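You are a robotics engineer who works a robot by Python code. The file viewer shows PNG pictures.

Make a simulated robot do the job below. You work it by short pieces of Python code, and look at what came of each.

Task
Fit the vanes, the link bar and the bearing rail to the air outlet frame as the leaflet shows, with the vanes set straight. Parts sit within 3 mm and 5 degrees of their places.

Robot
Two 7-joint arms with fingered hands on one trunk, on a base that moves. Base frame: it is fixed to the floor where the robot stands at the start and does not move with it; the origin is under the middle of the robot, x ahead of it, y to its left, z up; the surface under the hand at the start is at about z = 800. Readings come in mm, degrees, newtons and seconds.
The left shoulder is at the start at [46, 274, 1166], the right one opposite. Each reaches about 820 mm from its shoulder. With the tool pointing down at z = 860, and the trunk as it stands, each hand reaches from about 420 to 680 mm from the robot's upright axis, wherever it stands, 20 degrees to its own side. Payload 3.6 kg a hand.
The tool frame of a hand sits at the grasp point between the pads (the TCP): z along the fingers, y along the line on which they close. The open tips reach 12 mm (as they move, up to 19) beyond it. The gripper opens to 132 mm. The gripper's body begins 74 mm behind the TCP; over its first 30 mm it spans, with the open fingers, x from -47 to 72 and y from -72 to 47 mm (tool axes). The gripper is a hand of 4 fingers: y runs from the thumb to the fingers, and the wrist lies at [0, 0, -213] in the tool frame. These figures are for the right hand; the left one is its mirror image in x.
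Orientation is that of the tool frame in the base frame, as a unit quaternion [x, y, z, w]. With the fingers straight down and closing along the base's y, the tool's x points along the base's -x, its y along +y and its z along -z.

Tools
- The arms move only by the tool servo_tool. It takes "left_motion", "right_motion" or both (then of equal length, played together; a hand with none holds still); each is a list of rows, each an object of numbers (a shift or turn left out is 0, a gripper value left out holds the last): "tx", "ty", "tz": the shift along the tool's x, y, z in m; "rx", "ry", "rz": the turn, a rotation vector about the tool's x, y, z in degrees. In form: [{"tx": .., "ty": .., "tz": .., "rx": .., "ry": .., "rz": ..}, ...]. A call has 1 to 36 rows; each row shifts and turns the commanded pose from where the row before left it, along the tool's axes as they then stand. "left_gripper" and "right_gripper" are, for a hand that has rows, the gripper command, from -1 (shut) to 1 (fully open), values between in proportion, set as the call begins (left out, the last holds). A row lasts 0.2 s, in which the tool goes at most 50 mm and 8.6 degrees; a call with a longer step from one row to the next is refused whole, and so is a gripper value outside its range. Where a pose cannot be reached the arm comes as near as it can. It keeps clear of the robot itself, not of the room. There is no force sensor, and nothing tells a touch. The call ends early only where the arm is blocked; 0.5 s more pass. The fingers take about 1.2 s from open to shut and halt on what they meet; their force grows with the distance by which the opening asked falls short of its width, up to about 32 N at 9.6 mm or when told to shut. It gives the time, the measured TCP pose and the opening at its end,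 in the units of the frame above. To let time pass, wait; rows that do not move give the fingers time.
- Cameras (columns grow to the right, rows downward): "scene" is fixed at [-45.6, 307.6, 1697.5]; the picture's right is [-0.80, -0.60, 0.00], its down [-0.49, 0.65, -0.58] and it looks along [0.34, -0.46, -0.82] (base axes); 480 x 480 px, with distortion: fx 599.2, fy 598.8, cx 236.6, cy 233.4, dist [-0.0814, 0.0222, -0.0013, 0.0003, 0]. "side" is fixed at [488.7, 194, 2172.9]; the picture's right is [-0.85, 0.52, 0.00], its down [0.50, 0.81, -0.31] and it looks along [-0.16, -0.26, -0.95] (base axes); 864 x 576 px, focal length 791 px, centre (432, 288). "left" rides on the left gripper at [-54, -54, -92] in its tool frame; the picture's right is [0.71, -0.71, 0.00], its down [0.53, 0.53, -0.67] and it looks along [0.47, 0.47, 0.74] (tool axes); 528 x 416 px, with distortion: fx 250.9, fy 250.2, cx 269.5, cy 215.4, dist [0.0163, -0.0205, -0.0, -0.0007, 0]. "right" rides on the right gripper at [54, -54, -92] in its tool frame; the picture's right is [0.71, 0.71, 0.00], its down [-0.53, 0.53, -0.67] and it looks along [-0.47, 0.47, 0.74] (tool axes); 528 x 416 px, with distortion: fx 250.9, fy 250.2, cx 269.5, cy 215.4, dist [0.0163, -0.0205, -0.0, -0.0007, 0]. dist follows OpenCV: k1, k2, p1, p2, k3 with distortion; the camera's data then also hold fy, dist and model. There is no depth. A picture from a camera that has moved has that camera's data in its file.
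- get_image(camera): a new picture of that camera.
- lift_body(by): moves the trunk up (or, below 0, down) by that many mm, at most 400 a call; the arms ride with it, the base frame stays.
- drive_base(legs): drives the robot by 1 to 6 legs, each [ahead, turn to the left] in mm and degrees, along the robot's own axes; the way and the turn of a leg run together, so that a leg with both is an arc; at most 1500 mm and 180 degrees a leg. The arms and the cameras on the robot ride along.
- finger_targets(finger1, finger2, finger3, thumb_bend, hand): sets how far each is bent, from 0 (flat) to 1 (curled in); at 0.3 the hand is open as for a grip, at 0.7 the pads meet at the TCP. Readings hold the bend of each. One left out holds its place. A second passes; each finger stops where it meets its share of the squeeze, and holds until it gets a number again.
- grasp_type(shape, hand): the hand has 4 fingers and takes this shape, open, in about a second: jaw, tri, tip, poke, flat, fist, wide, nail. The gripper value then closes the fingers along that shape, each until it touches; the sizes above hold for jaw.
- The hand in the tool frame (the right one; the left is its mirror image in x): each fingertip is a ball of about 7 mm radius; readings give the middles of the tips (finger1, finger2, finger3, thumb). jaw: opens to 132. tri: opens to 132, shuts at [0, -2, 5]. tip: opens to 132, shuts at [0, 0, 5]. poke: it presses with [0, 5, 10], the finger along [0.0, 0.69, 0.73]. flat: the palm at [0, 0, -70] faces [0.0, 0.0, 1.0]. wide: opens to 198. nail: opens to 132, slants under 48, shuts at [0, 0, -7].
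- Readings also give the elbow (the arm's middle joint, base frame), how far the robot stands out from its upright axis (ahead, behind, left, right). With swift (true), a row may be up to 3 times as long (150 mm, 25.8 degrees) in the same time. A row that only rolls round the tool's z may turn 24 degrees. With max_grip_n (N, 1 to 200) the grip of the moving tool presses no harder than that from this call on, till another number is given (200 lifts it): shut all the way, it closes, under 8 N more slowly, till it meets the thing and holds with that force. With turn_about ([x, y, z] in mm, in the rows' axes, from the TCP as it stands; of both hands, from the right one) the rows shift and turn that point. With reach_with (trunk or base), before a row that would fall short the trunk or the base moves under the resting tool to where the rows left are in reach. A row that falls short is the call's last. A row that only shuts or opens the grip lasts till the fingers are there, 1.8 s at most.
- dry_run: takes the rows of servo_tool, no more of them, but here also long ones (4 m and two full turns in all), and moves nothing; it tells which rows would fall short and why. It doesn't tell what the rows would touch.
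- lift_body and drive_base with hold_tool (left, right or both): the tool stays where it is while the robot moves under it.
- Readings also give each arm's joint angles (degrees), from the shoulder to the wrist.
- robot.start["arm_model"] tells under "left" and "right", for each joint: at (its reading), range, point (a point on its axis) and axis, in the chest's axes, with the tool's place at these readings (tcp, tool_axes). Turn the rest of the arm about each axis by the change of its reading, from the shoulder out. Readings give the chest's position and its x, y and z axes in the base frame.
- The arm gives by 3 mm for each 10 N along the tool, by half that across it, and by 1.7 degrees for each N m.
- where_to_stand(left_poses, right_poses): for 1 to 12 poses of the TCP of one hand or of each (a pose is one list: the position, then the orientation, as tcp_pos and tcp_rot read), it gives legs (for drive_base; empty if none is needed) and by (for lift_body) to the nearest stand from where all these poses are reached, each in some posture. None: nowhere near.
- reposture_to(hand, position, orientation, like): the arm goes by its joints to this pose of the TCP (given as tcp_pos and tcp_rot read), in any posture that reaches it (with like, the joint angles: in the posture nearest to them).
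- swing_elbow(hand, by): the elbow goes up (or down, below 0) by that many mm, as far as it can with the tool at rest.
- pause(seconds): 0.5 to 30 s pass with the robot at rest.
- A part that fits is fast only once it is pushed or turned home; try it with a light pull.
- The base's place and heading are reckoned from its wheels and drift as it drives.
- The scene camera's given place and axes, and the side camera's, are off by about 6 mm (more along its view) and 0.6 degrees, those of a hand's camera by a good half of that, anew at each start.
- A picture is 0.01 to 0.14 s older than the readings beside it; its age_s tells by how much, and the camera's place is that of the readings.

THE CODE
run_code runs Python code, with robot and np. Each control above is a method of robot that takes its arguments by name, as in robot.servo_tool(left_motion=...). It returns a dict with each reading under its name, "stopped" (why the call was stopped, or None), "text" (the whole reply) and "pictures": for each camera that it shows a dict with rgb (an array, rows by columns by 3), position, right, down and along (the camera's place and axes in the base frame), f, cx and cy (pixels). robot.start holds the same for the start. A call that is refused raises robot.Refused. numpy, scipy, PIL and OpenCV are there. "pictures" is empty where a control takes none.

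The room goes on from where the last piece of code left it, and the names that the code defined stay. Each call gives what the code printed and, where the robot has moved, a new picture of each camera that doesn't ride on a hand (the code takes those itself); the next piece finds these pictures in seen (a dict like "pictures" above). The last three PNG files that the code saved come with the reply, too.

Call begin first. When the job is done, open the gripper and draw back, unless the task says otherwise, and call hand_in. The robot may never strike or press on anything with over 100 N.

Request:
begin()

```text
The code runs in /workdir/runs/start0.
clock: 0.0
left_tcp_pos: [347.0, -71.7, 1076.1]
left_tcp_rot: [0.0, 1.0, 0.001, -0.001]
left_gripper_width: 131.9
left_shape: jaw
left_bend: [0.3, 0.3, 0.3, 0.3]
left_fingertips: [[-72.3, 0.2, 4.6], [-0.1, 72.6, 5.5], [72.9, 0.1, 4.9], [-0.3, -73.1, 5.2]]
left_joint angles: [114.8, 19.4, -74.6, 87.2, -67.4, 89.0, 2.1]
left_elbow: [328.6, 220.0, 1284.7]
right_tcp_pos: [180.5, -228.9, 1143.3]
right_tcp_rot: [-0.001, 1.0, 0.001, -0.001]
right_gripper_width: 131.9
right_shape: jaw
right_bend: [0.3, 0.3, 0.3, 0.3]
right_fingertips: [[71.9, -0.2, 4.8], [0.1, 72.0, 5.4], [-72.5, -0.3, 4.6], [0.3, -73.7, 4.8]]
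right_joint angles: [86.2, 53.9, -14.3, 143.4, -35.1, 115.2, -146.3]
right_elbow: [302.8, -445.3, 1213.3]
trunk travel left (down, up): [-416.0, 260.0]
robot x, y, heading: [-0.9, -0.2, -0.0]
stands out: [429.0, 258.0, 344.0, 522.0]
chest position: [8.0, -1.4, 1139.0]
chest axes: [[0.9995, -0.0002, -0.0326], [0.0002, 1.0, 0.0], [0.0326, 0.0, 0.9995]]
at 0 s; pictures: scene, side
```

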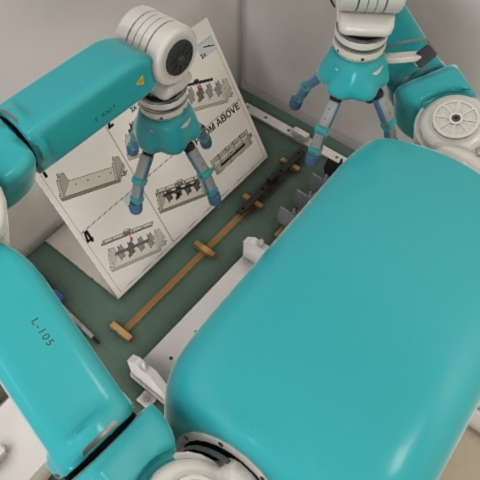

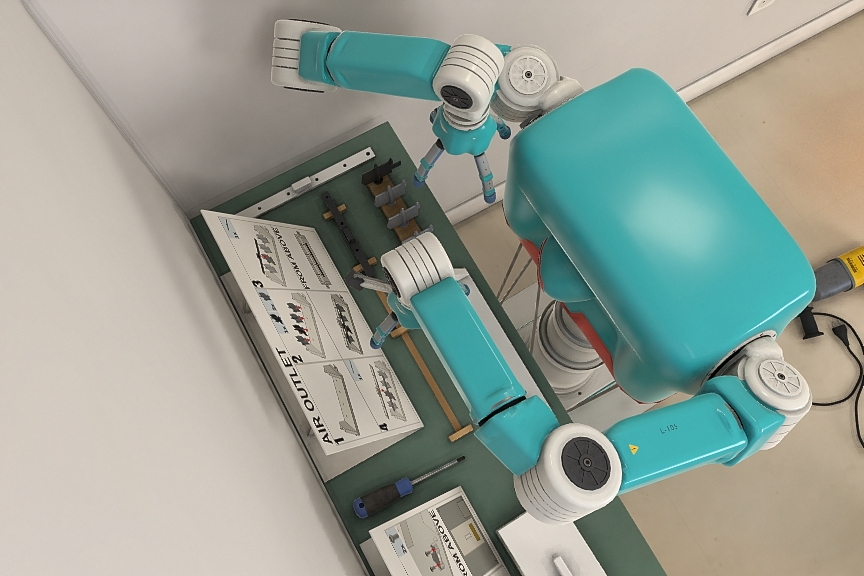

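```python
from PIL import Image
import cv2, json
print(robot.start.keys())
print(json.dumps(robot.start['arm_model'],default=str)[:3000])
def save(p,name,scale=1):
    im=Image.fromarray(p['rgb'])
    if scale!=1: im=im.resize((int(im.width*scale),int(im.height*scale)),Image.LANCZOS)
    im.save(name)
for c in ['left','right']:
    r=robot.get_image(camera=c)
    p=r['pictures'][c]
    print({k:v for k,v in p.items() if k!='rgb'})
    save(p,c+'.png',2)
print(r['text'])
print(r.keys())
```

```text
dict_keys(['stopped', 'text', 'clock', 'left_tcp_pos', 'left_tcp_rot', 'left_gripper_width', 'left_shape', 'left_bend', 'left_fingertips', 'left_joint angles', 'left_elbow', 'right_tcp_pos', 'right_tcp_rot', 'right_gripper_width', 'right_shape', 'right_bend', 'right_fingertips', 'right_joint angles', 'right_elbow', 'trunk travel left (down, up)', 'robot x, y, heading', 'stands out', 'chest position', 'chest axes', 'pictures', 'arm_model'])
{"left": {"at": [114.84, 19.37, -74.56, 87.25, -67.37, 88.96, 2.05], "range": [[-66.0, 170.0], [-23.0, 147.0], [-147.0, 147.0], [2.0, 144.0], [-164.0, 164.0], [-115.0, 115.0], [-172.0, 172.0]], "point": [[19.0, 214.6, 1.5], [37.2, 274.2, 28.8], [122.1, 266.0, 67.4], [317.8, 217.8, 156.5], [341.1, 124.6, 166.8], [334.3, -71.1, 163.0], [336.0, -71.1, 108.0]], "axis": [[0.0002, -0.9554, -0.2955], [-0.4207, -0.2682, 0.8667], [-0.9065, 0.0876, -0.413], [0.4148, 0.003, -0.9099], [0.0349, 0.9992, 0.0192], [0.9988, -0.0355, 0.0324], [-0.0324, 0.0, 0.9995]], "slides": [false, false, false, false, false, false, false], "tcp": [341.1, -71.1, -49.8], "tool_axes": [[-0.9995, -0.0004, -0.0324], [-0.0004, 1.0, -0.0001], [0.0324, 0.0, -0.9995]]}, "right": {"at": [86.16, 53.86, -14.29, 143.37, -35.07, 115.19, -146.26], "range": [[-66.0, 170.0], [-23.0, 147.0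], [-147.0, 147.0], [2.0, 144.0], [-164.0, 164.0], [-115.0, 115.0], [-172.0, 172.0]], "point": [[19.0, -214.5, 1.5], [39.1, -277.0, 19.4], [113.9, -331.9, 31.2], [294.9, -446.2, 83.7], [266.2, -376.0, 143.6], [165.1, -228.7, 223.9], [166.9, -228.7, 168.9]], "axis": [[-0.0002, -0.9553, 0.2956], [-0.0661, -0.2949, -0.9532], [0.8002, -0.5864, 0.1259], [-0.5614, -0.6583, 0.5016], [-0.5161, 0.7522, 0.4096], [-0.8312, -0.5554, -0.0273], [0.0324, 0.0007, -0.9995]], "slides": [false, false, false, false, false, false, false], "tcp": [172.0, -228.6, 11.1], "tool_axes": [[-0.9995, 0.0001, -0.0324], [0.0001, 1.0, 0.0007], [0.0324, 0.0007, -0.9995]]}}
{'position': array([ 402.7, -125.4, 1167.3]), 'right': array([-0.7067, -0.7075,  0.0008]), 'down': array([-0.5258,  0.5259,  0.6685]), 'along': array([-0.4735,  0.472 , -0.7437]), 'f': 250.9, 'cx': 269.5, 'cy': 215.4, 'fy': 250.2, 'dist': array([ 0.0163, -0.0205, -0.    , -0.0007,  0.    ]), 'model': 'radial', 'age_s': 0.021}
{'position': array([ 127.2, -280.6, 1233.9]), 'right': array([-0.7065,  0.7077,  0.0023]), 'down': array([0.5276, 0.5247, 0.6682]), 'along': array([ 0.4716,  0.4732, -0.744 ]), 'f': 250.9, 'cx': 269.5, 'cy': 215.4, 'fy': 250.2, 'dist': array([ 0.0163, -0.0205, -0.    , -0.0007,  0.    ]), 'model': 'radial', 'age_s': 0.046}
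taken
dict_keys(['stopped', 'text', 'taken', 'pictures'])
at 0 s; pictures: left.png, right.png
```

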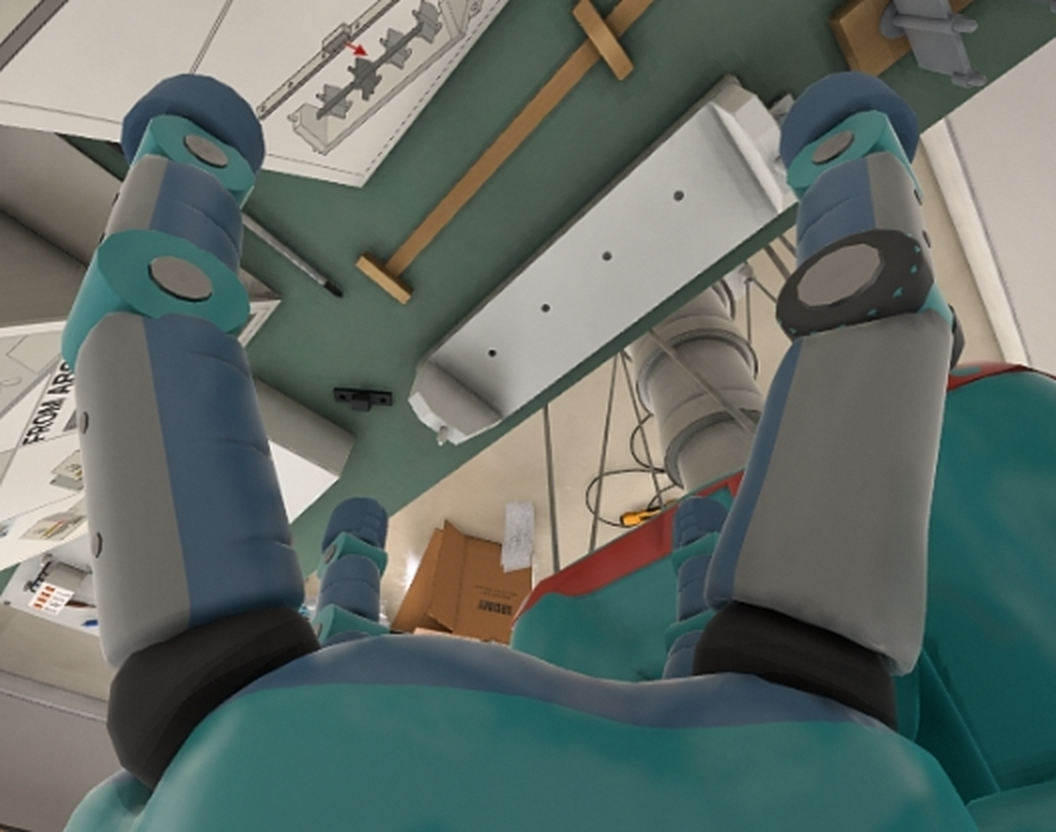

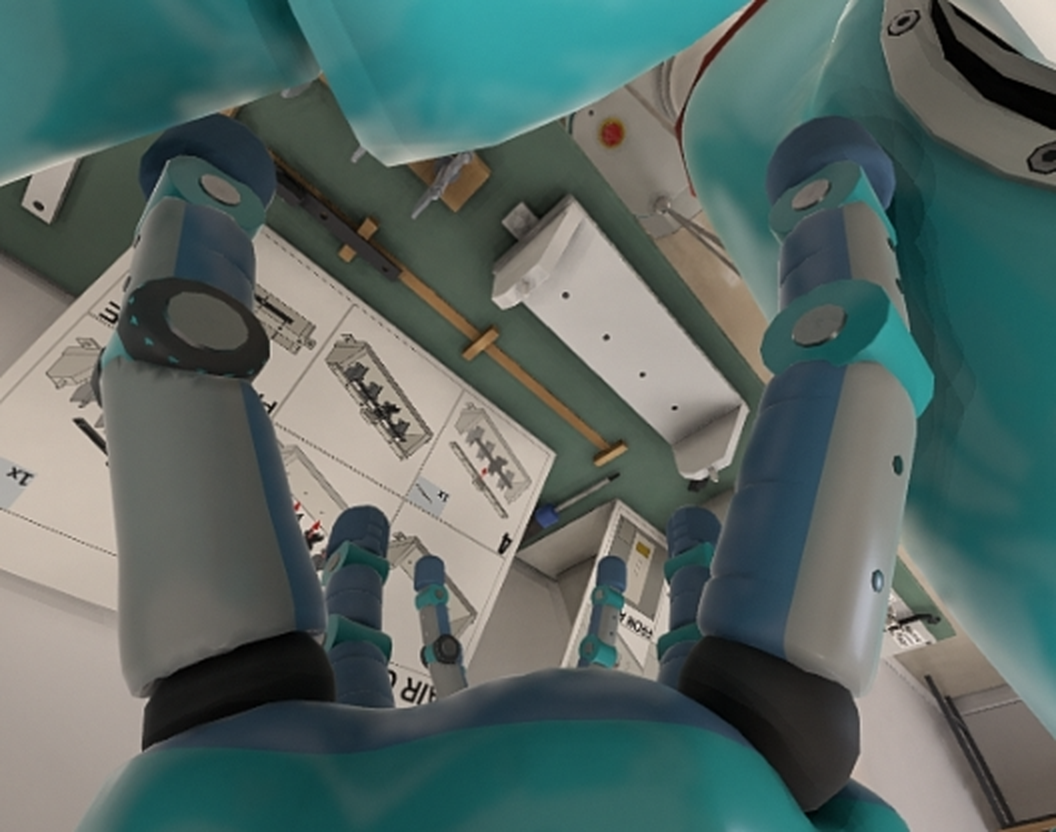

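```python
from scipy.spatial.transform import Rotation as R
P0=robot.start['pictures']
for c in P0: print(c,{k:v for k,v in P0[c].items() if k!='rgb'})
def crop(p,box,name,scale=4,rot=0):
    im=Image.fromarray(p['rgb']).crop(box)
    im=im.resize((int(im.width*scale),int(im.height*scale)),Image.BICUBIC)
    if rot: im=im.rotate(rot,expand=True,resample=Image.BICUBIC)
    im.save(name)
def KD(p):
    K=np.array([[p['f'],0,p['cx']],[0,p.get('fy',p['f']),p['cy']],[0,0,1.]])
    d=np.array(p.get('dist',np.zeros(5)),float)
    return K,d
def ray(p,uv):
    K,d=KD(p)
    n=cv2.undistortPoints(np.array([[uv]],float),K,d)[0,0]
    v=n[0]*np.array(p['right'])+n[1]*np.array(p['down'])+np.array(p['along'])
    return np.array(p['position'],float),v/np.linalg.norm(v)
def onz(p,uv,z):
    o,v=ray(p,uv); return o+v*(z-o[2])/v[2]
def proj(p,X):
    X=np.atleast_2d(np.array(X,float))-np.array(p['position'])
    C=np.stack([X@p['right'],X@p['down'],X@p['along']],1)
    K,d=KD(p)
    return cv2.projectPoints(C,np.zeros(3),np.zeros(3),K,d)[0][:,0]
def tri(obs):
    A=np.zeros((3,3));b=np.zeros(3)
    rs=[ray(p,uv) for p,uv in obs]
    for o,v in rs:
        M=np.eye(3)-np.outer(v,v);A+=M;b+=M@o
    X=np.linalg.solve(A,b)
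    return X,[round(float(np.linalg.norm(np.cross(X-o,v))),1) for o,v in rs]
crop(P0['side'],(180,110,520,490),'a.png',3.5)
crop(P0['scene'],(20,10,360,420),'b.png',3)
for uv in [(387,122),(190,218),(660,570),(460,435),(370,153),(240,212),(385,170),(425,425)]:
    print(uv,onz(P0['side'],uv,800).round())
```

```text
scene {'position': array([ -45.6,  307.6, 1697.5]), 'right': array([-0.8017, -0.5978,  0.    ]), 'down': array([-0.4882,  0.6547, -0.5771]), 'along': array([ 0.345 , -0.4627, -0.8167]), 'f': 599.2, 'cx': 236.6, 'cy': 233.4, 'fy': 598.8, 'dist': array([-0.0814,  0.0222, -0.0013,  0.0003,  0.    ]), 'model': 'radial', 'age_s': 0.04}
right {'position': array([ 127.2, -280.6, 1233.9]), 'right': array([-0.7065,  0.7077,  0.0023]), 'down': array([0.5276, 0.5247, 0.6682]), 'along': array([ 0.4716,  0.4732, -0.744 ]), 'f': 250.9, 'cx': 269.5, 'cy': 215.4, 'fy': 250.2, 'dist': array([ 0.0163, -0.0205, -0.    , -0.0007,  0.    ]), 'model': 'radial', 'age_s': 0.046}
left {'position': array([ 402.7, -125.4, 1167.3]), 'right': array([-0.7067, -0.7075,  0.0008]), 'down': array([-0.5258,  0.5259,  0.6685]), 'along': array([-0.4735,  0.472 , -0.7437]), 'f': 250.9, 'cx': 269.5, 'cy': 215.4, 'fy': 250.2, 'dist': array([ 0.0163, -0.0205, -0.    , -0.0007,  0.    ]), 'model': 'radial', 'age_s': 0.021}
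side {'position': array([ 488.7,  194. , 2172.9]), 'right': array([-0.8514,  0.5245,  0.    ]), 'down': array([ 0.499 ,  0.81  , -0.3081]), 'along': array([-0.1616, -0.2623, -0.9514]), 'f': 791.3, 'cx': 432.0, 'cy': 288.0, 'age_s': 0.038}
(387, 122) [ 151. -521.  800.]
(190, 218) [ 570. -540.  800.]
(660, 570) [192. 424. 800.]
(460, 435) [354.  67. 800.]
(370, 153) [ 214. -480.  800.]
(240, 212) [ 484. -502.  800.]
(385, 170) [ 208. -434.  800.]
(425, 425) [396.  21. 800.]
at 0 s; pictures: a.png, b.png
```

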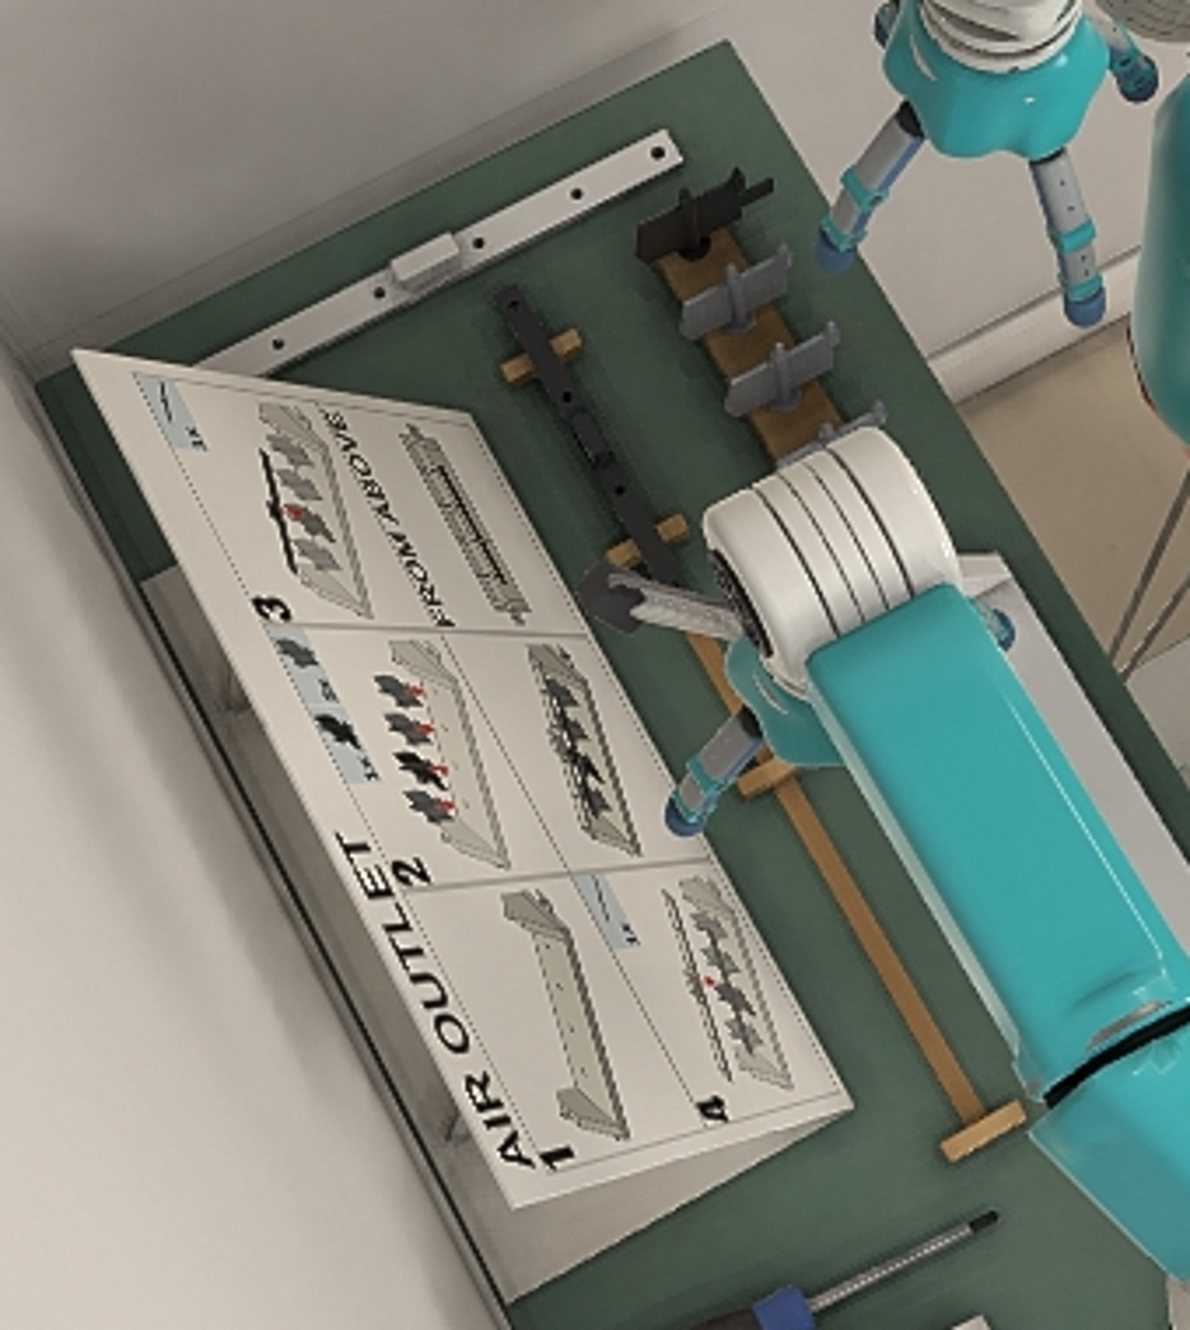

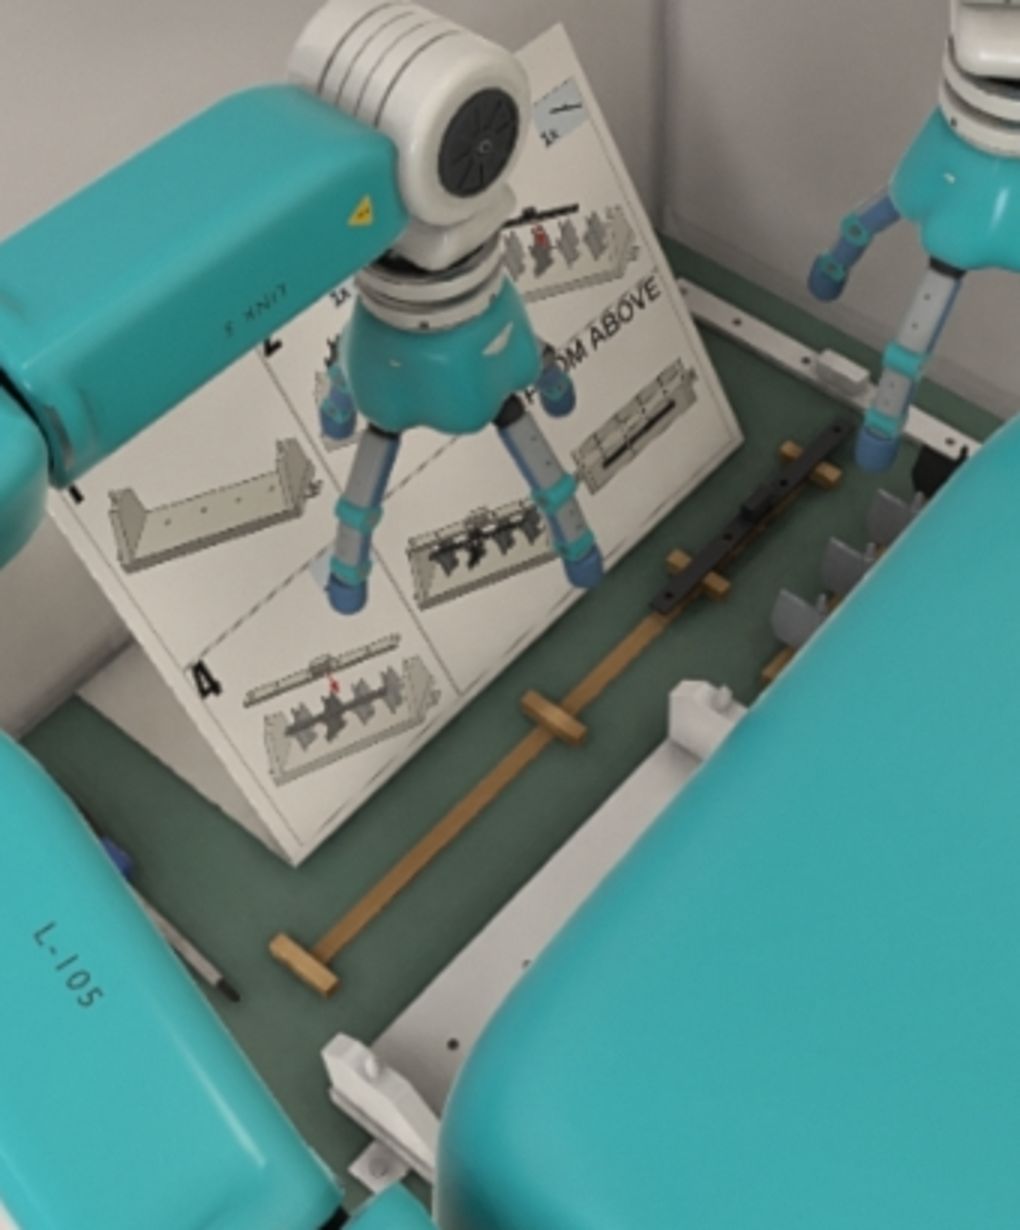

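```python
s=P0['side']
for uv in [(815,290),(863,262),(805,335),(815,403),(860,440),(700,90),(600,150),(860,15)]:
    print(uv,onz(s,uv,20).round())
print(proj(s,[[0,0,0],[-258,0,0],[-258,0,300],[-500,0,0],[-500,300,0],[-500,-300,0]]).round())
crop(s,(430,0,864,576),'a.png',2)
q=[0,1,0,0]
for pos in [[250,-100,880],[250,-400,880],[330,-350,880],[350,-490,850]]:
    print(pos,robot.where_to_stand(right_poses=[pos+q])['text'])
    print(pos,'L',robot.where_to_stand(left_poses=[pos+q])['text'])
```

```text
(815, 290) [-806.  180.   20.]
(863, 262) [-979.  187.   20.]
(805, 335) [-695.  267.   20.]
(815, 403) [-594.  430.   20.]
(860, 440) [-632.  571.   20.]
(700, 90) [-927. -514.   20.]
(600, 150) [-541. -507.   20.]
(860, 15) [-1535.  -463.    20.]
[[545. 385.]
 [621. 337.]
 [648. 307.]
 [689. 295.]
 [755. 382.]
 [628. 213.]]
[250, -100, 880] legs: []
by: -100.0
[250, -100, 880] L legs: []
by: 0.0
[250, -400, 880] legs: []
by: 0.0
[250, -400, 880] L legs: [[0.0, -90.0], [225.0, 0.0], [0.0, 75.0]]
by: 0.0
[330, -350, 880] legs: []
by: 0.0
[330, -350, 880] L legs: [[0.0, -63.4], [167.7, 0.0], [0.0, 48.4]]
by: 0.0
[350, -490, 850] legs: []
by: 0.0
[350, -490, 850] L legs: [[0.0, -90.0], [150.0, 0.0], [0.0, 30.0]]
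by: 0.0
at 0 s; pictures: scene, side, a.png
```

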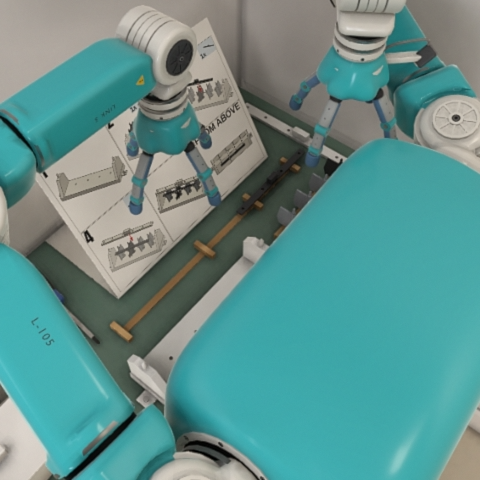

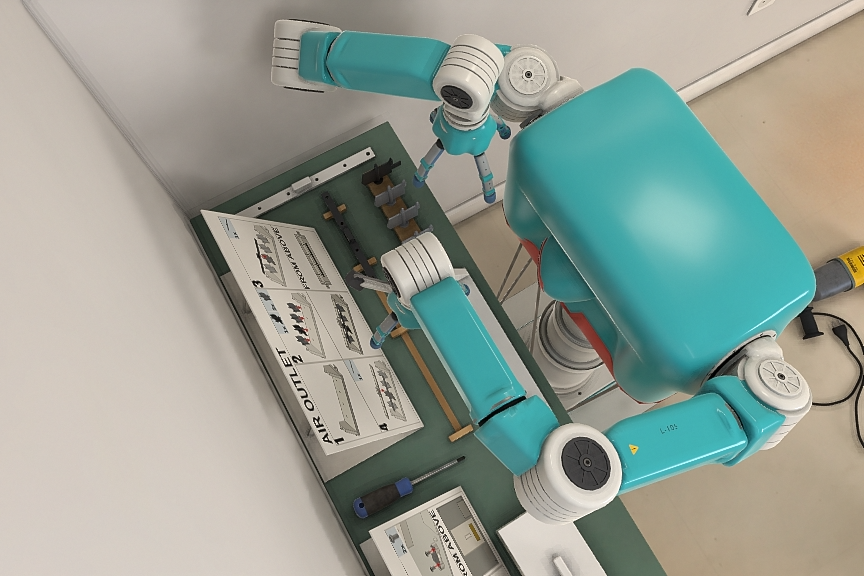

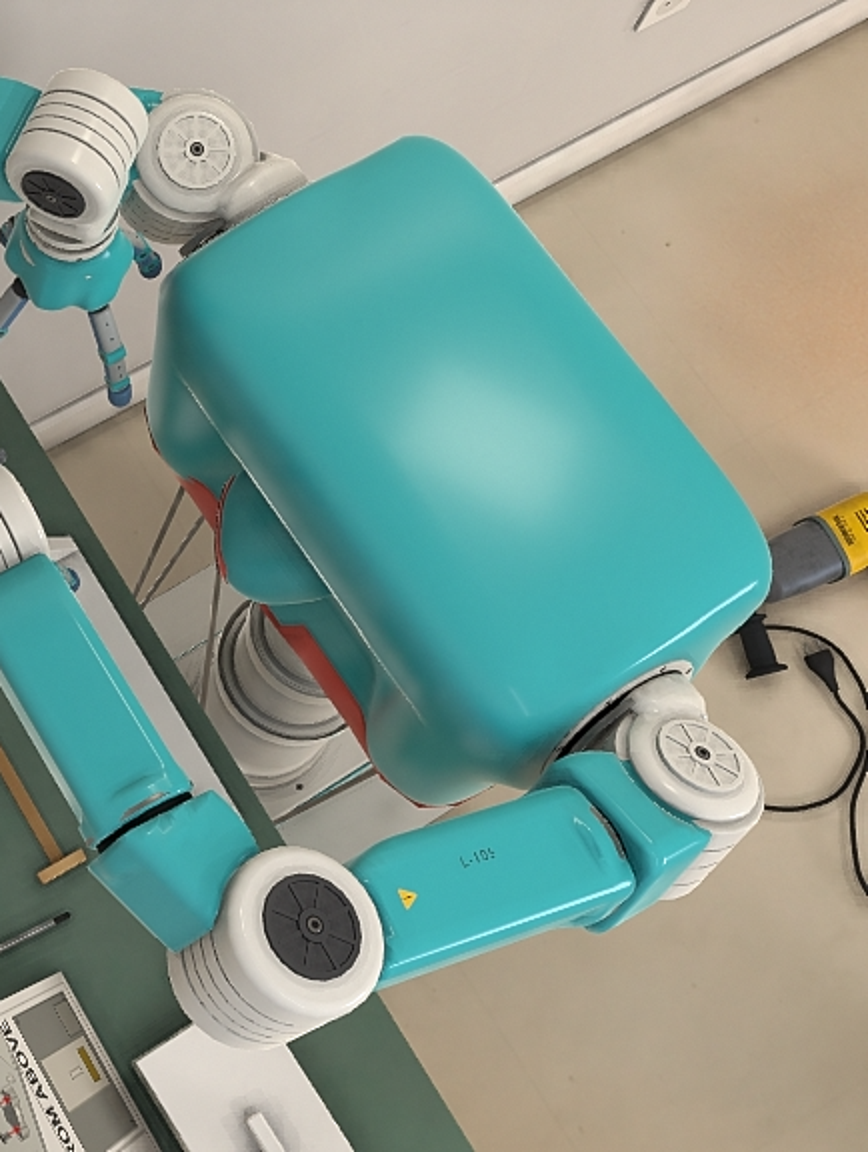

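```python
sc=P0['scene']
print(tri([(s,(201,210)),(sc,(207,17))]))
print(tri([(s,(315,228)),(sc,(268,156))]))
print(tri([(s,(424,426)),(sc,(118,298))]))
for uv in [(690,102),(450,225),(860,25)]:
    print(uv,onz(s,uv,0).round())
r=robot.dry_run(left_motion=[{'tx':0.05}])
print(r)
l=P0['left']
print(onz(l,(635/2,518/2),30),onz(l,(590/2,490/2),0),onz(l,(470/2,590/2),0))
```

```text
(array([ 536.42084006, -393.78344255, 1070.19816689]), [5.2, 5.2])
(array([ 385.0829853 , -384.09695661,  820.4464371 ]), [7.0, 7.0])
(array([402.00286695,  30.21061157, 823.01766008]), [6.1, 6.1])
(690, 102) [-887. -502.    0.]
(450, 225) [ -29. -544.    0.]
(860, 25) [-1528.  -440.     0.]
{'stopped': None, 'text': 'every row is in reach\nleft fingertips at the last pose, as now bent (base frame): [[370.0, -71.0, 1073.0], [297.0, 2.0, 1073.0], [224.0, -71.0, 1073.0], [297.0, -144.0, 1073.0]]', 'every row is in reach': '', 'left fingertips at the last pose, as now bent (base frame)': [[370.0, -71.0, 1073.0], [297.0, 2.0, 1073.0], [224.0, -71.0, 1073.0], [297.0, -144.0, 1073.0]], 'pictures': {}}
[-867.0822774   651.29224234   30.        ] [-664.4055038   686.64323628    0.        ] [-790.98414857 1491.07344681    0.        ]
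at 0 s; pictures: scene, side
```

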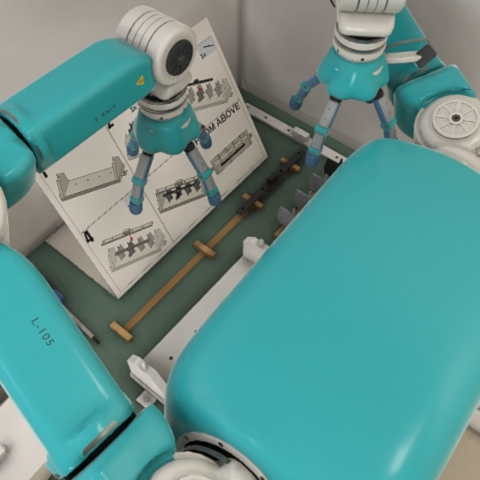

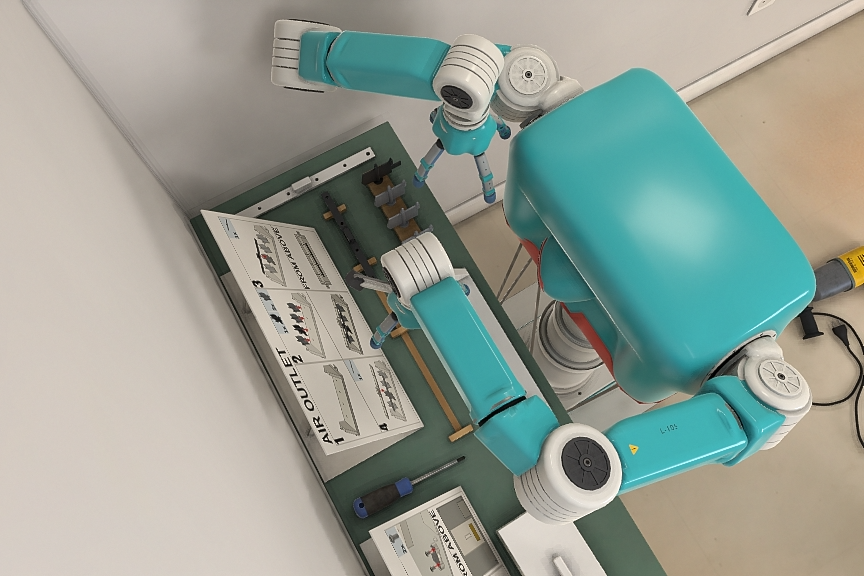

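```python
ST=dict(robot.start)
def upd(r):
    for k,v in r.items():
        if k not in('pictures','text'): ST[k]=v
    if r.get('stopped'): print('STOPPED',r['stopped'])
    return r
def pose(h): return np.array(ST[h+'_tcp_pos'],float),R.from_quat(ST[h+'_tcp_rot'])
RD=R.from_quat([0,1,0,0])
def down(yaw): return R.from_euler('z',yaw,degrees=True)*RD
def rows_between(p0,r0,p1,r1,mm=40,deg=8,nmin=1):
    dv=(r0.inv()*r1).as_rotvec()
    n=int(max(nmin,np.ceil(np.linalg.norm(p1-p0)/mm),np.ceil(np.degrees(np.linalg.norm(dv))/deg)))
    rows=[]
    for i in range(n):
        ri=r0*R.from_rotvec(dv*i/n)
        t=ri.inv().apply((p1-p0)/n)/1000; w=np.degrees(dv/n)
        rows.append(dict(tx=float(t[0]),ty=float(t[1]),tz=float(t[2]),rx=float(w[0]),ry=float(w[1]),rz=float(w[2])))
    return rows
def show(h):
    p,r=pose(h); e=(r*RD.inv()).as_euler('ZYX',degrees=True)
    print(h,'pos',p.round(1),'ypr',e.round(1),'w',ST[h+'_gripper_width'],'elbow',ST[h+'_elbow'],'q',ST[h+'_joint angles'],'out',ST['stands out'])
def goto(h,p=None,r=None,mm=40,deg=8,dry=False,quiet=False,**kw):
    p0,r0=pose(h)
    p=p0 if p is None else np.array(p,float); r=r0 if r is None else r
    rows=rows_between(p0,r0,p,r,mm,deg)
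    if dry:
        t=robot.dry_run(**{h+'_motion':rows[:36]})['text']; print(t); return t
    for i in range(0,len(rows),36):
        o=upd(robot.servo_tool(**{h+'_motion':rows[i:i+36]},**kw))
        if o.get('stopped'): break
    if not quiet: show(h)
    return o
PICS={}
def snap(c,name,scale=2,rot=0):
    p=robot.get_image(camera=c)['pictures'][c]; PICS[name]=p
    if c in('left','right'):
        p['tcp']=pose(c)
    im=Image.fromarray(p['rgb']); im=im.resize((int(im.width*scale),int(im.height*scale)),Image.BICUBIC)
    if rot: im=im.rotate(rot,expand=True)
    im.save(name+'.png'); return p
goto('left',[330,-60,1090],down(-135),dry=True)
o=goto('left',[330,-60,1090],down(-135))
print(o['text'])
snap('left','l1',2,180);
```

```text
every row is in reach
left fingertips at the last pose, as now bent (base frame): [[278.0, -111.0, 1086.0], [381.0, -111.0, 1086.0], [381.0, -8.0, 1086.0], [278.0, -8.0, 1086.0]]
left pos [ 331.6  -60.9 1089.1] ypr [-135.1   -0.4   -0. ] w 131.9 elbow [344.8, 222.2, 1244.5] q [107.2, 18.1, -61.9, 91.5, -74.5, 99.6, -126.6] out [412.0, 258.0, 345.0, 521.0]
clock: 4.0
left_tcp_pos: [331.6, -60.9, 1089.1]
left_tcp_rot: [0.924, 0.382, -0.003, 0.001]
left_gripper_width: 131.9
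left_shape: jaw
left_bend: [0.3, 0.3, 0.3, 0.3]
left_fingertips: [[-72.3, 0.2, 4.6], [-0.1, 72.6, 5.5], [72.9, 0.1, 4.9], [-0.3, -73.1, 5.2]]
left_joint angles: [107.2, 18.1, -61.9, 91.5, -74.5, 99.6, -126.6]
left_elbow: [344.8, 222.2, 1244.5]
right_tcp_pos: [179.4, -229.5, 1141.9]
right_tcp_rot: [-0.001, 1.0, 0.001, -0.001]
right_gripper_width: 131.9
right_shape: jaw
right_bend: [0.3, 0.3, 0.3, 0.3]
right_fingertips: [[71.9, -0.2, 4.8], [0.1, 72.0, 5.4], [-72.5, -0.3, 4.6], [0.3, -73.7, 4.8]]
right_joint angles: [86.5, 53.9, -14.3, 143.2, -34.8, 115.2, -146.1]
right_elbow: [304.8, -445.3, 1212.3]
left joints allow a turn about the tool's z of: [40.0, -360.0]
trunk travel left (down, up): [-416.0, 260.0]
robot x, y, heading: [-0.9, -0.2, -0.0]
stands out: [412.0, 258.0, 345.0, 521.0]
chest position: [7.2, 0.1, 1136.7]
chest axes: [[0.9994, -0.0002, -0.0334], [0.0002, 1.0, 0.0001], [0.0334, -0.0001, 0.9994]]
at 4 s; pictures: scene, side, l1.png
```

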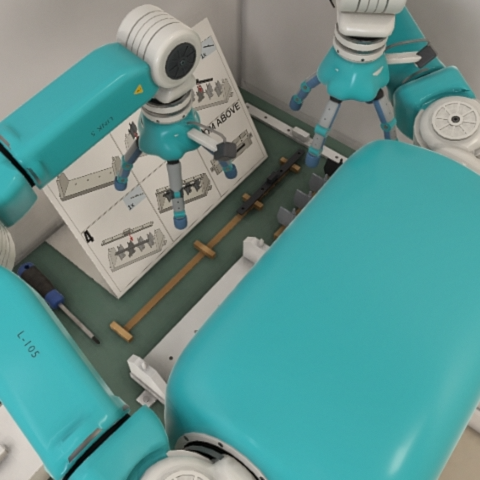

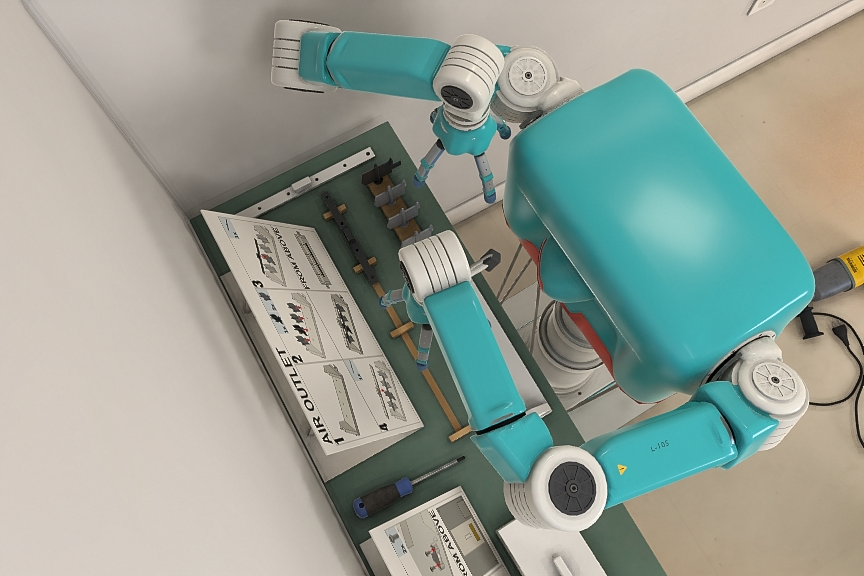

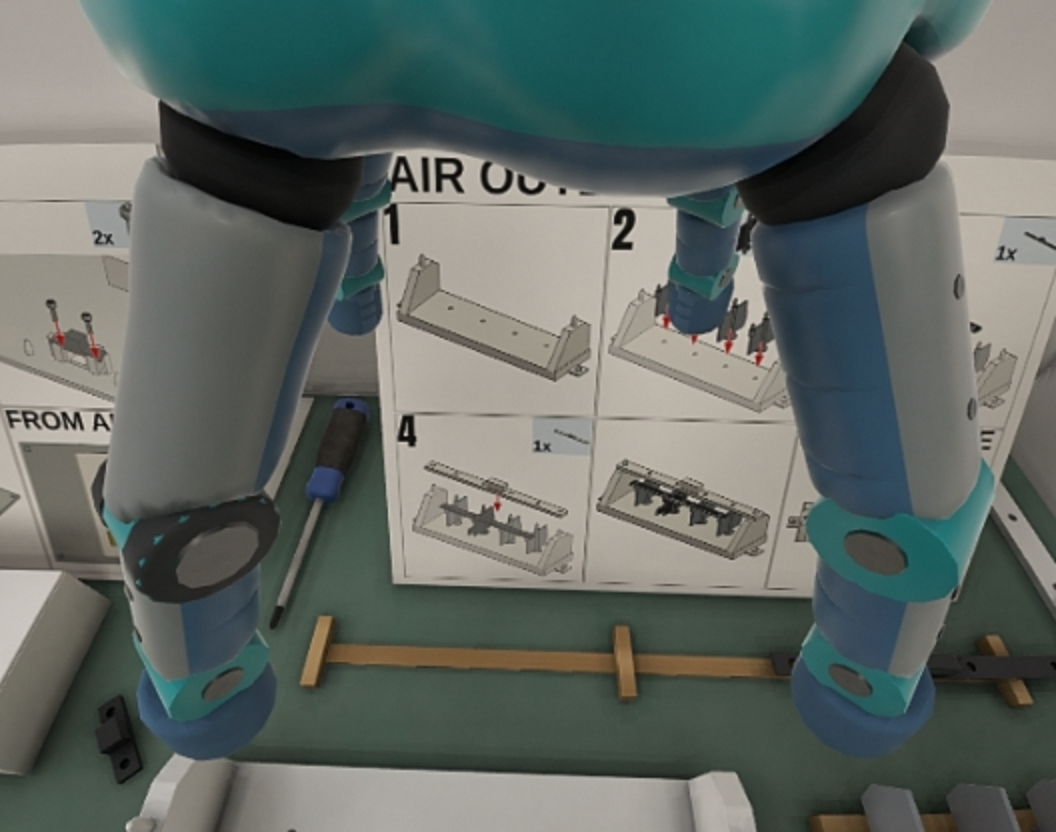

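```python
goto('left',[380,-170,1005],down(-135))
p=snap('left','l2',2,180)
crop(p,(150,60,400,320),'a.png',4.5,180)
goto('left',[345,-170,945],down(-135))
p=snap('left','l3',2,180)
crop(p,(150,40,400,320),'b.png',4.5,180)
goto('left',[345,-40,945],down(-135))
p=snap('left','l4',2,180)
crop(p,(150,40,400,320),'c.png',4.5,180)
import os
for n in ['a.png','b.png','c.png']: Image.open(n).save(n)
```

```text
left pos [ 364.5 -136.2 1032.7] ypr [-1.35e+02  1.00e-01  0.00e+00] w 131.9 elbow [328.3, 149.2, 1220.5] q [107.4, 3.3, -67.7, 69.6, -81.2, 95.0, -136.2] out [426.0, 258.0, 355.0, 521.0]
left pos [ 364.4 -136.2 1032.8] ypr [-1.35e+02  1.00e-01  0.00e+00] w 131.9 elbow [328.3, 149.2, 1220.5] q [107.4, 3.3, -67.7, 69.6, -81.2, 95.0, -136.2] out [426.0, 258.0, 355.0, 521.0]
left pos [345.2 -40.4 943.4] ypr [-1.35e+02  1.00e-01  0.00e+00] w 131.9 elbow [360.6, 250.5, 1171.2] q [93.9, 18.7, -74.7, 99.1, -88.3, 87.8, -126.2] out [421.0, 258.0, 344.0, 521.0]
at 7 s; pictures: scene, side, a.png, b.png, c.png
```

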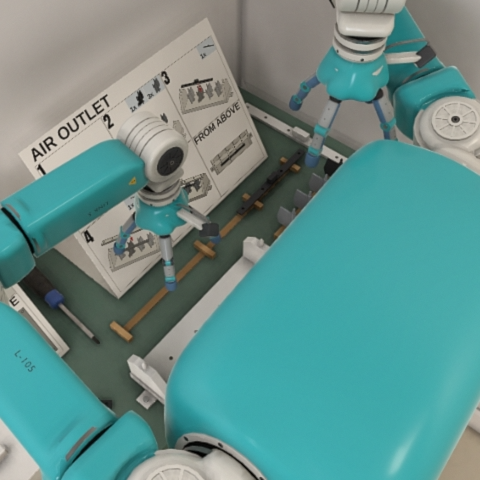

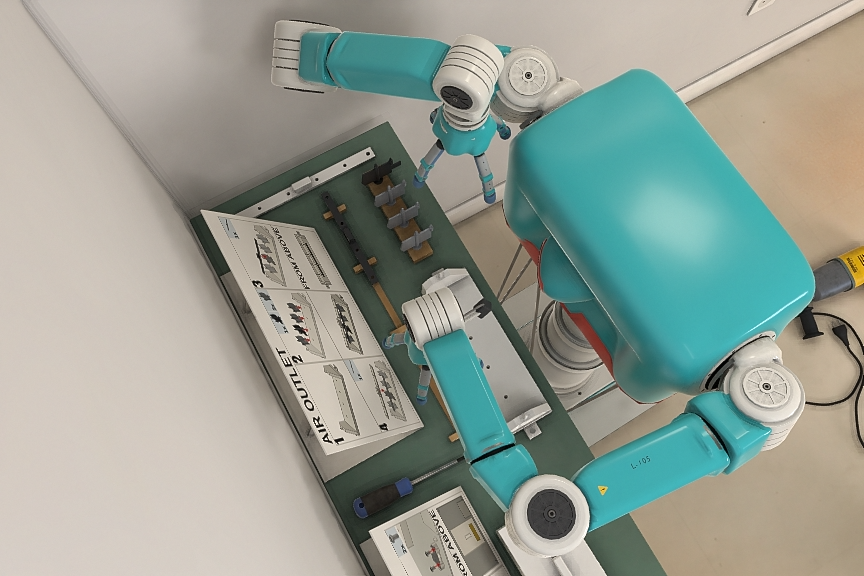

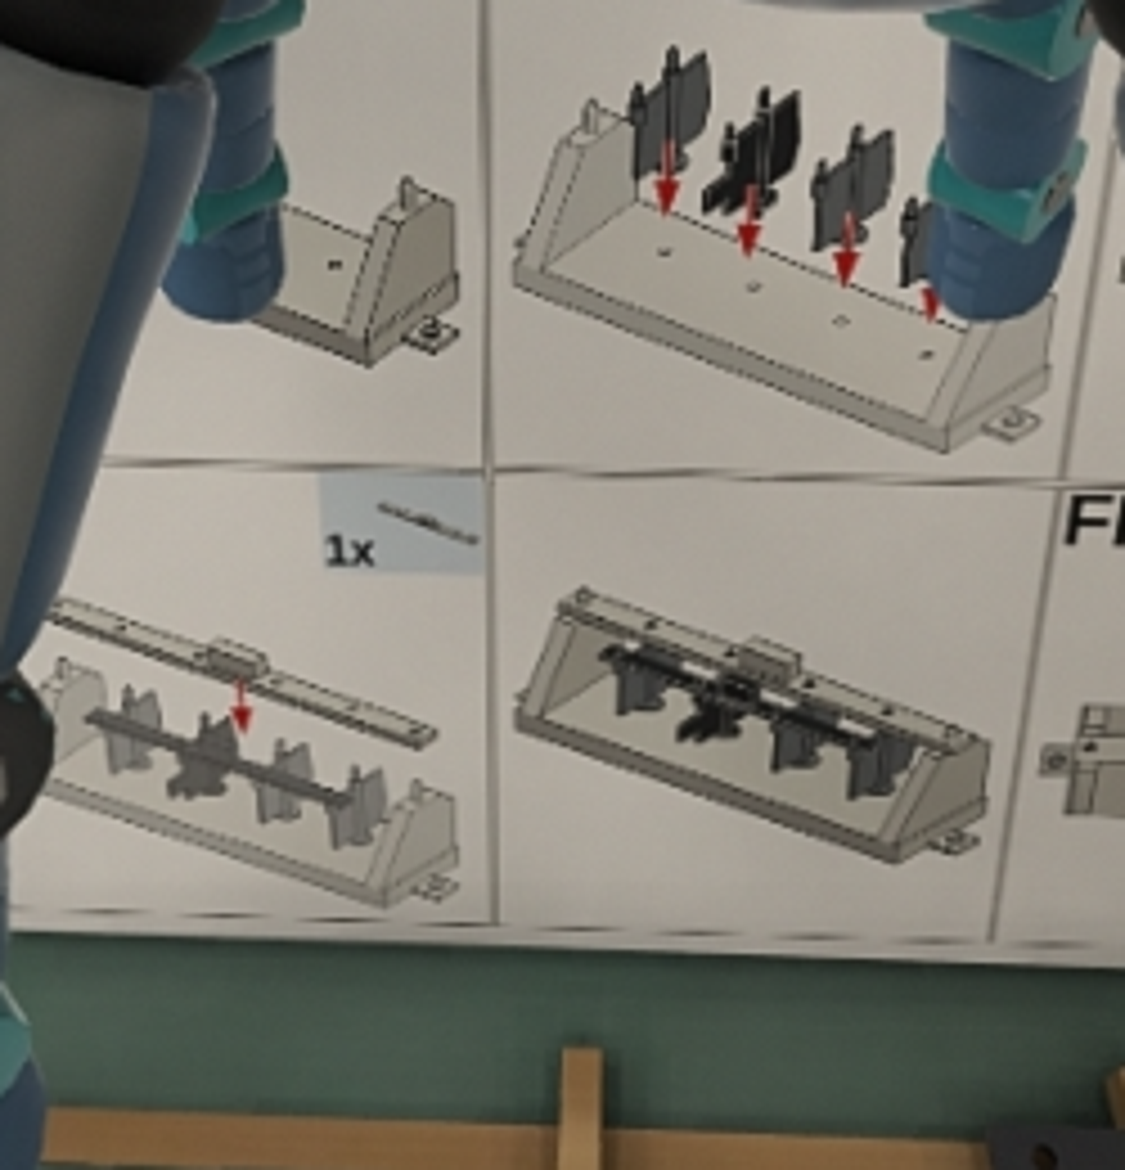

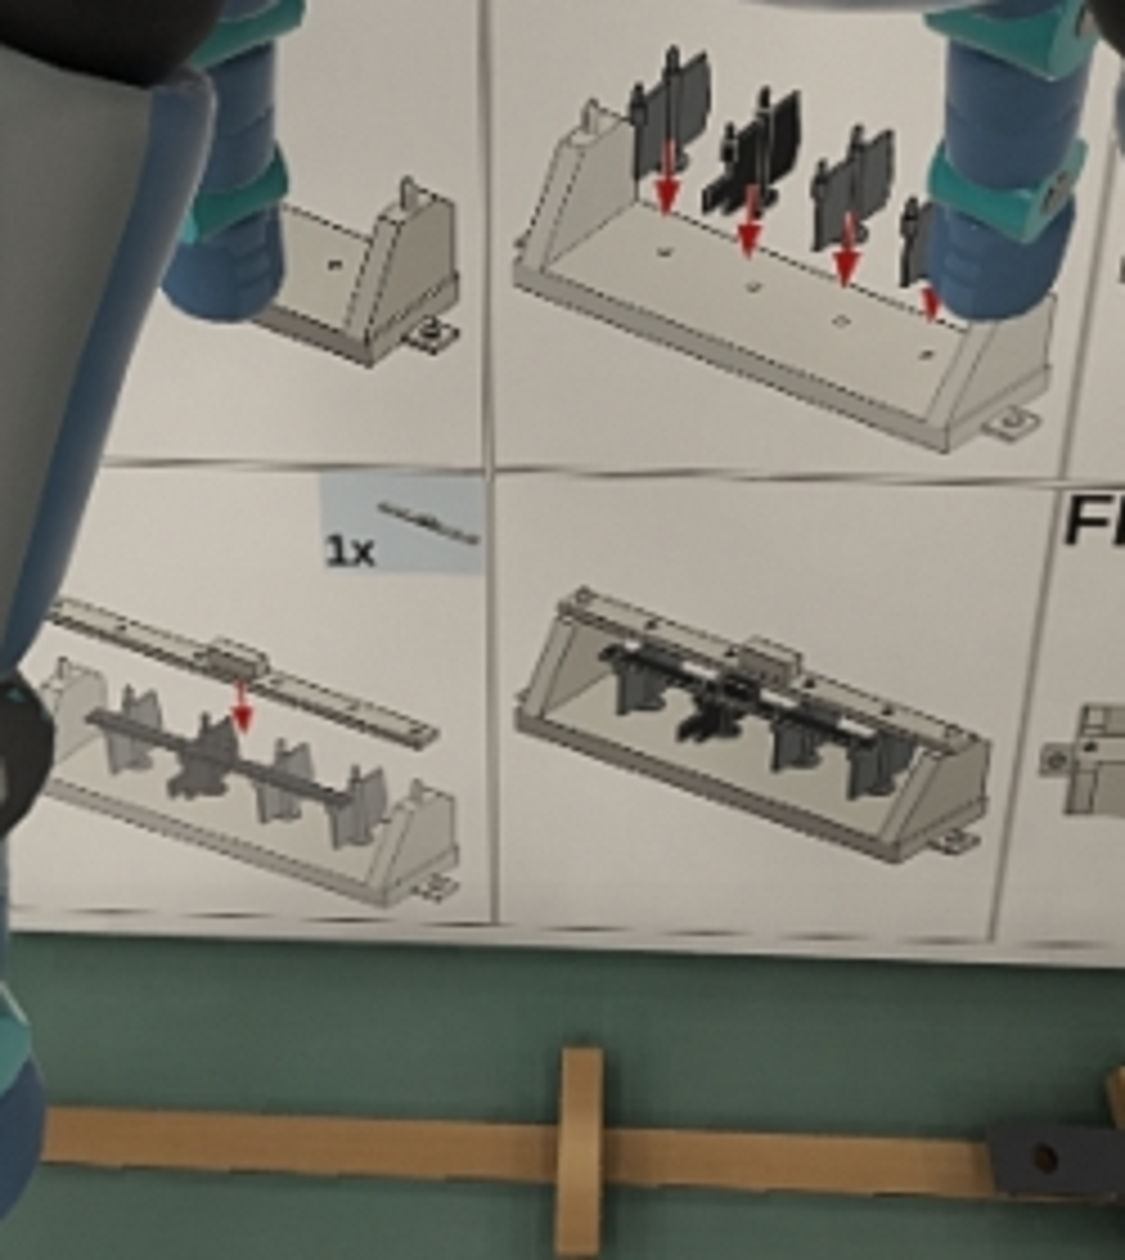

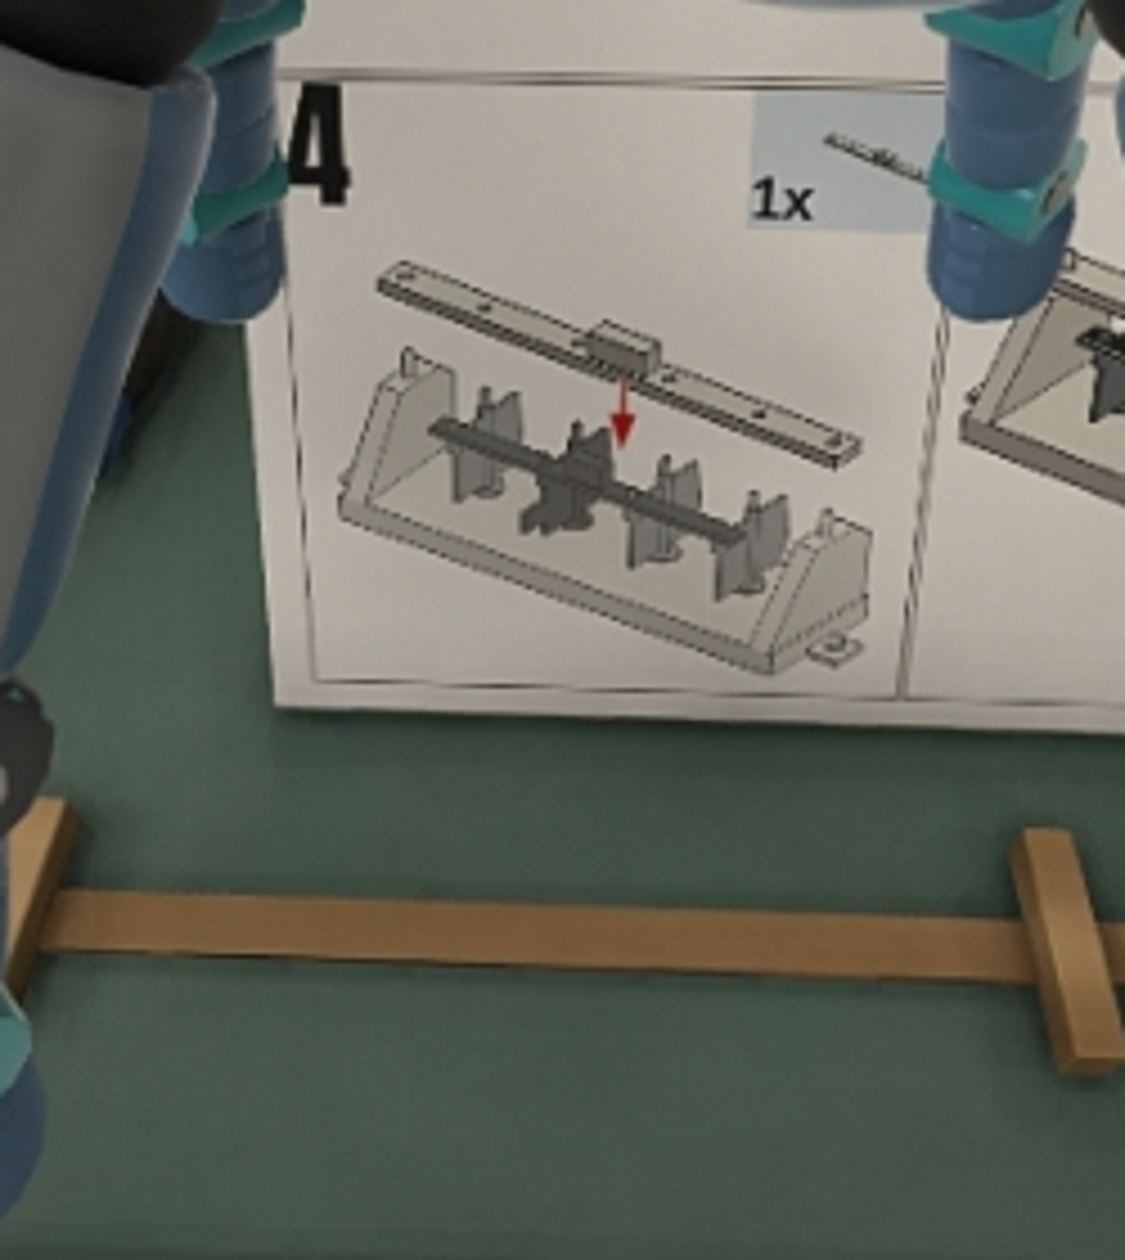

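```python
def goto(h,p=None,r=None,mm=40,deg=8,dry=False,quiet=False,**kw):
    p0,r0=pose(h)
    p=p0 if p is None else np.array(p,float); r=r0 if r is None else r
    rows=rows_between(p0,r0,p,r,mm,deg)
    if dry:
        t=robot.dry_run(**{h+'_motion':rows[:36]})['text']; print(t.split('\n')[0] if t.startswith('every') else t); return t.startswith('every')
    for i in range(0,len(rows),36):
        o=upd(robot.servo_tool(**{h+'_motion':rows[i:i+36]},**kw))
        if o.get('stopped'): break
    p1,r1=pose(h); e=np.linalg.norm(p1-p); ea=np.degrees((r1.inv()*r).magnitude())
    if e>4 or ea>2:
        print('!! SHORT',round(e,1),round(ea,1),[l for l in o['text'].split('\n') if not l.startswith(('left_','right_','chest','stands','robot x','trunk tr','clock'))])
    if not quiet: show(h)
    return o
np.set_printoptions(suppress=True,precision=2,linewidth=160)
goto('left',[320,0,1080],down(-135))
goto('left',[280,60,1080],down(0))
snap('left','l5',2)
if goto('left',[200,480,1100],down(80),dry=True):
    goto('left',[200,480,1100],down(80))
    snap('left','l6',2,180)
```

```text
left pos [ 321.1    1.6 1081. ] ypr [-135.     0.1   -0.1] w 131.9 elbow [347.9, 282.2, 1247.3] q [103.9, 28.8, -62.5, 105.8, -72.4, 97.8, -123.7] out [414.0, 258.0, 357.0, 522.0]
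left pos [ 279.5   57.9 1078.6] ypr [ 0.2  0.3 -0.3] w 131.9 elbow [308.8, 345.7, 1323.8] q [116.0, 44.2, -75.9, 122.2, -61.0, 81.2, 11.1] out [384.0, 258.0, 404.0, 522.0]
every row is in reach
left pos [ 202.   481.  1101.2] ypr [79.9 -0.  -0.5] w 131.9 elbow [-85.0, 519.2, 1304.8] q [68.8, 141.4, -56.0, 131.2, -54.0, 88.4, 1.8] out [384.0, 258.0, 589.0, 522.0]
at 16 s; pictures: scene, side, l5.png, l6.png
```

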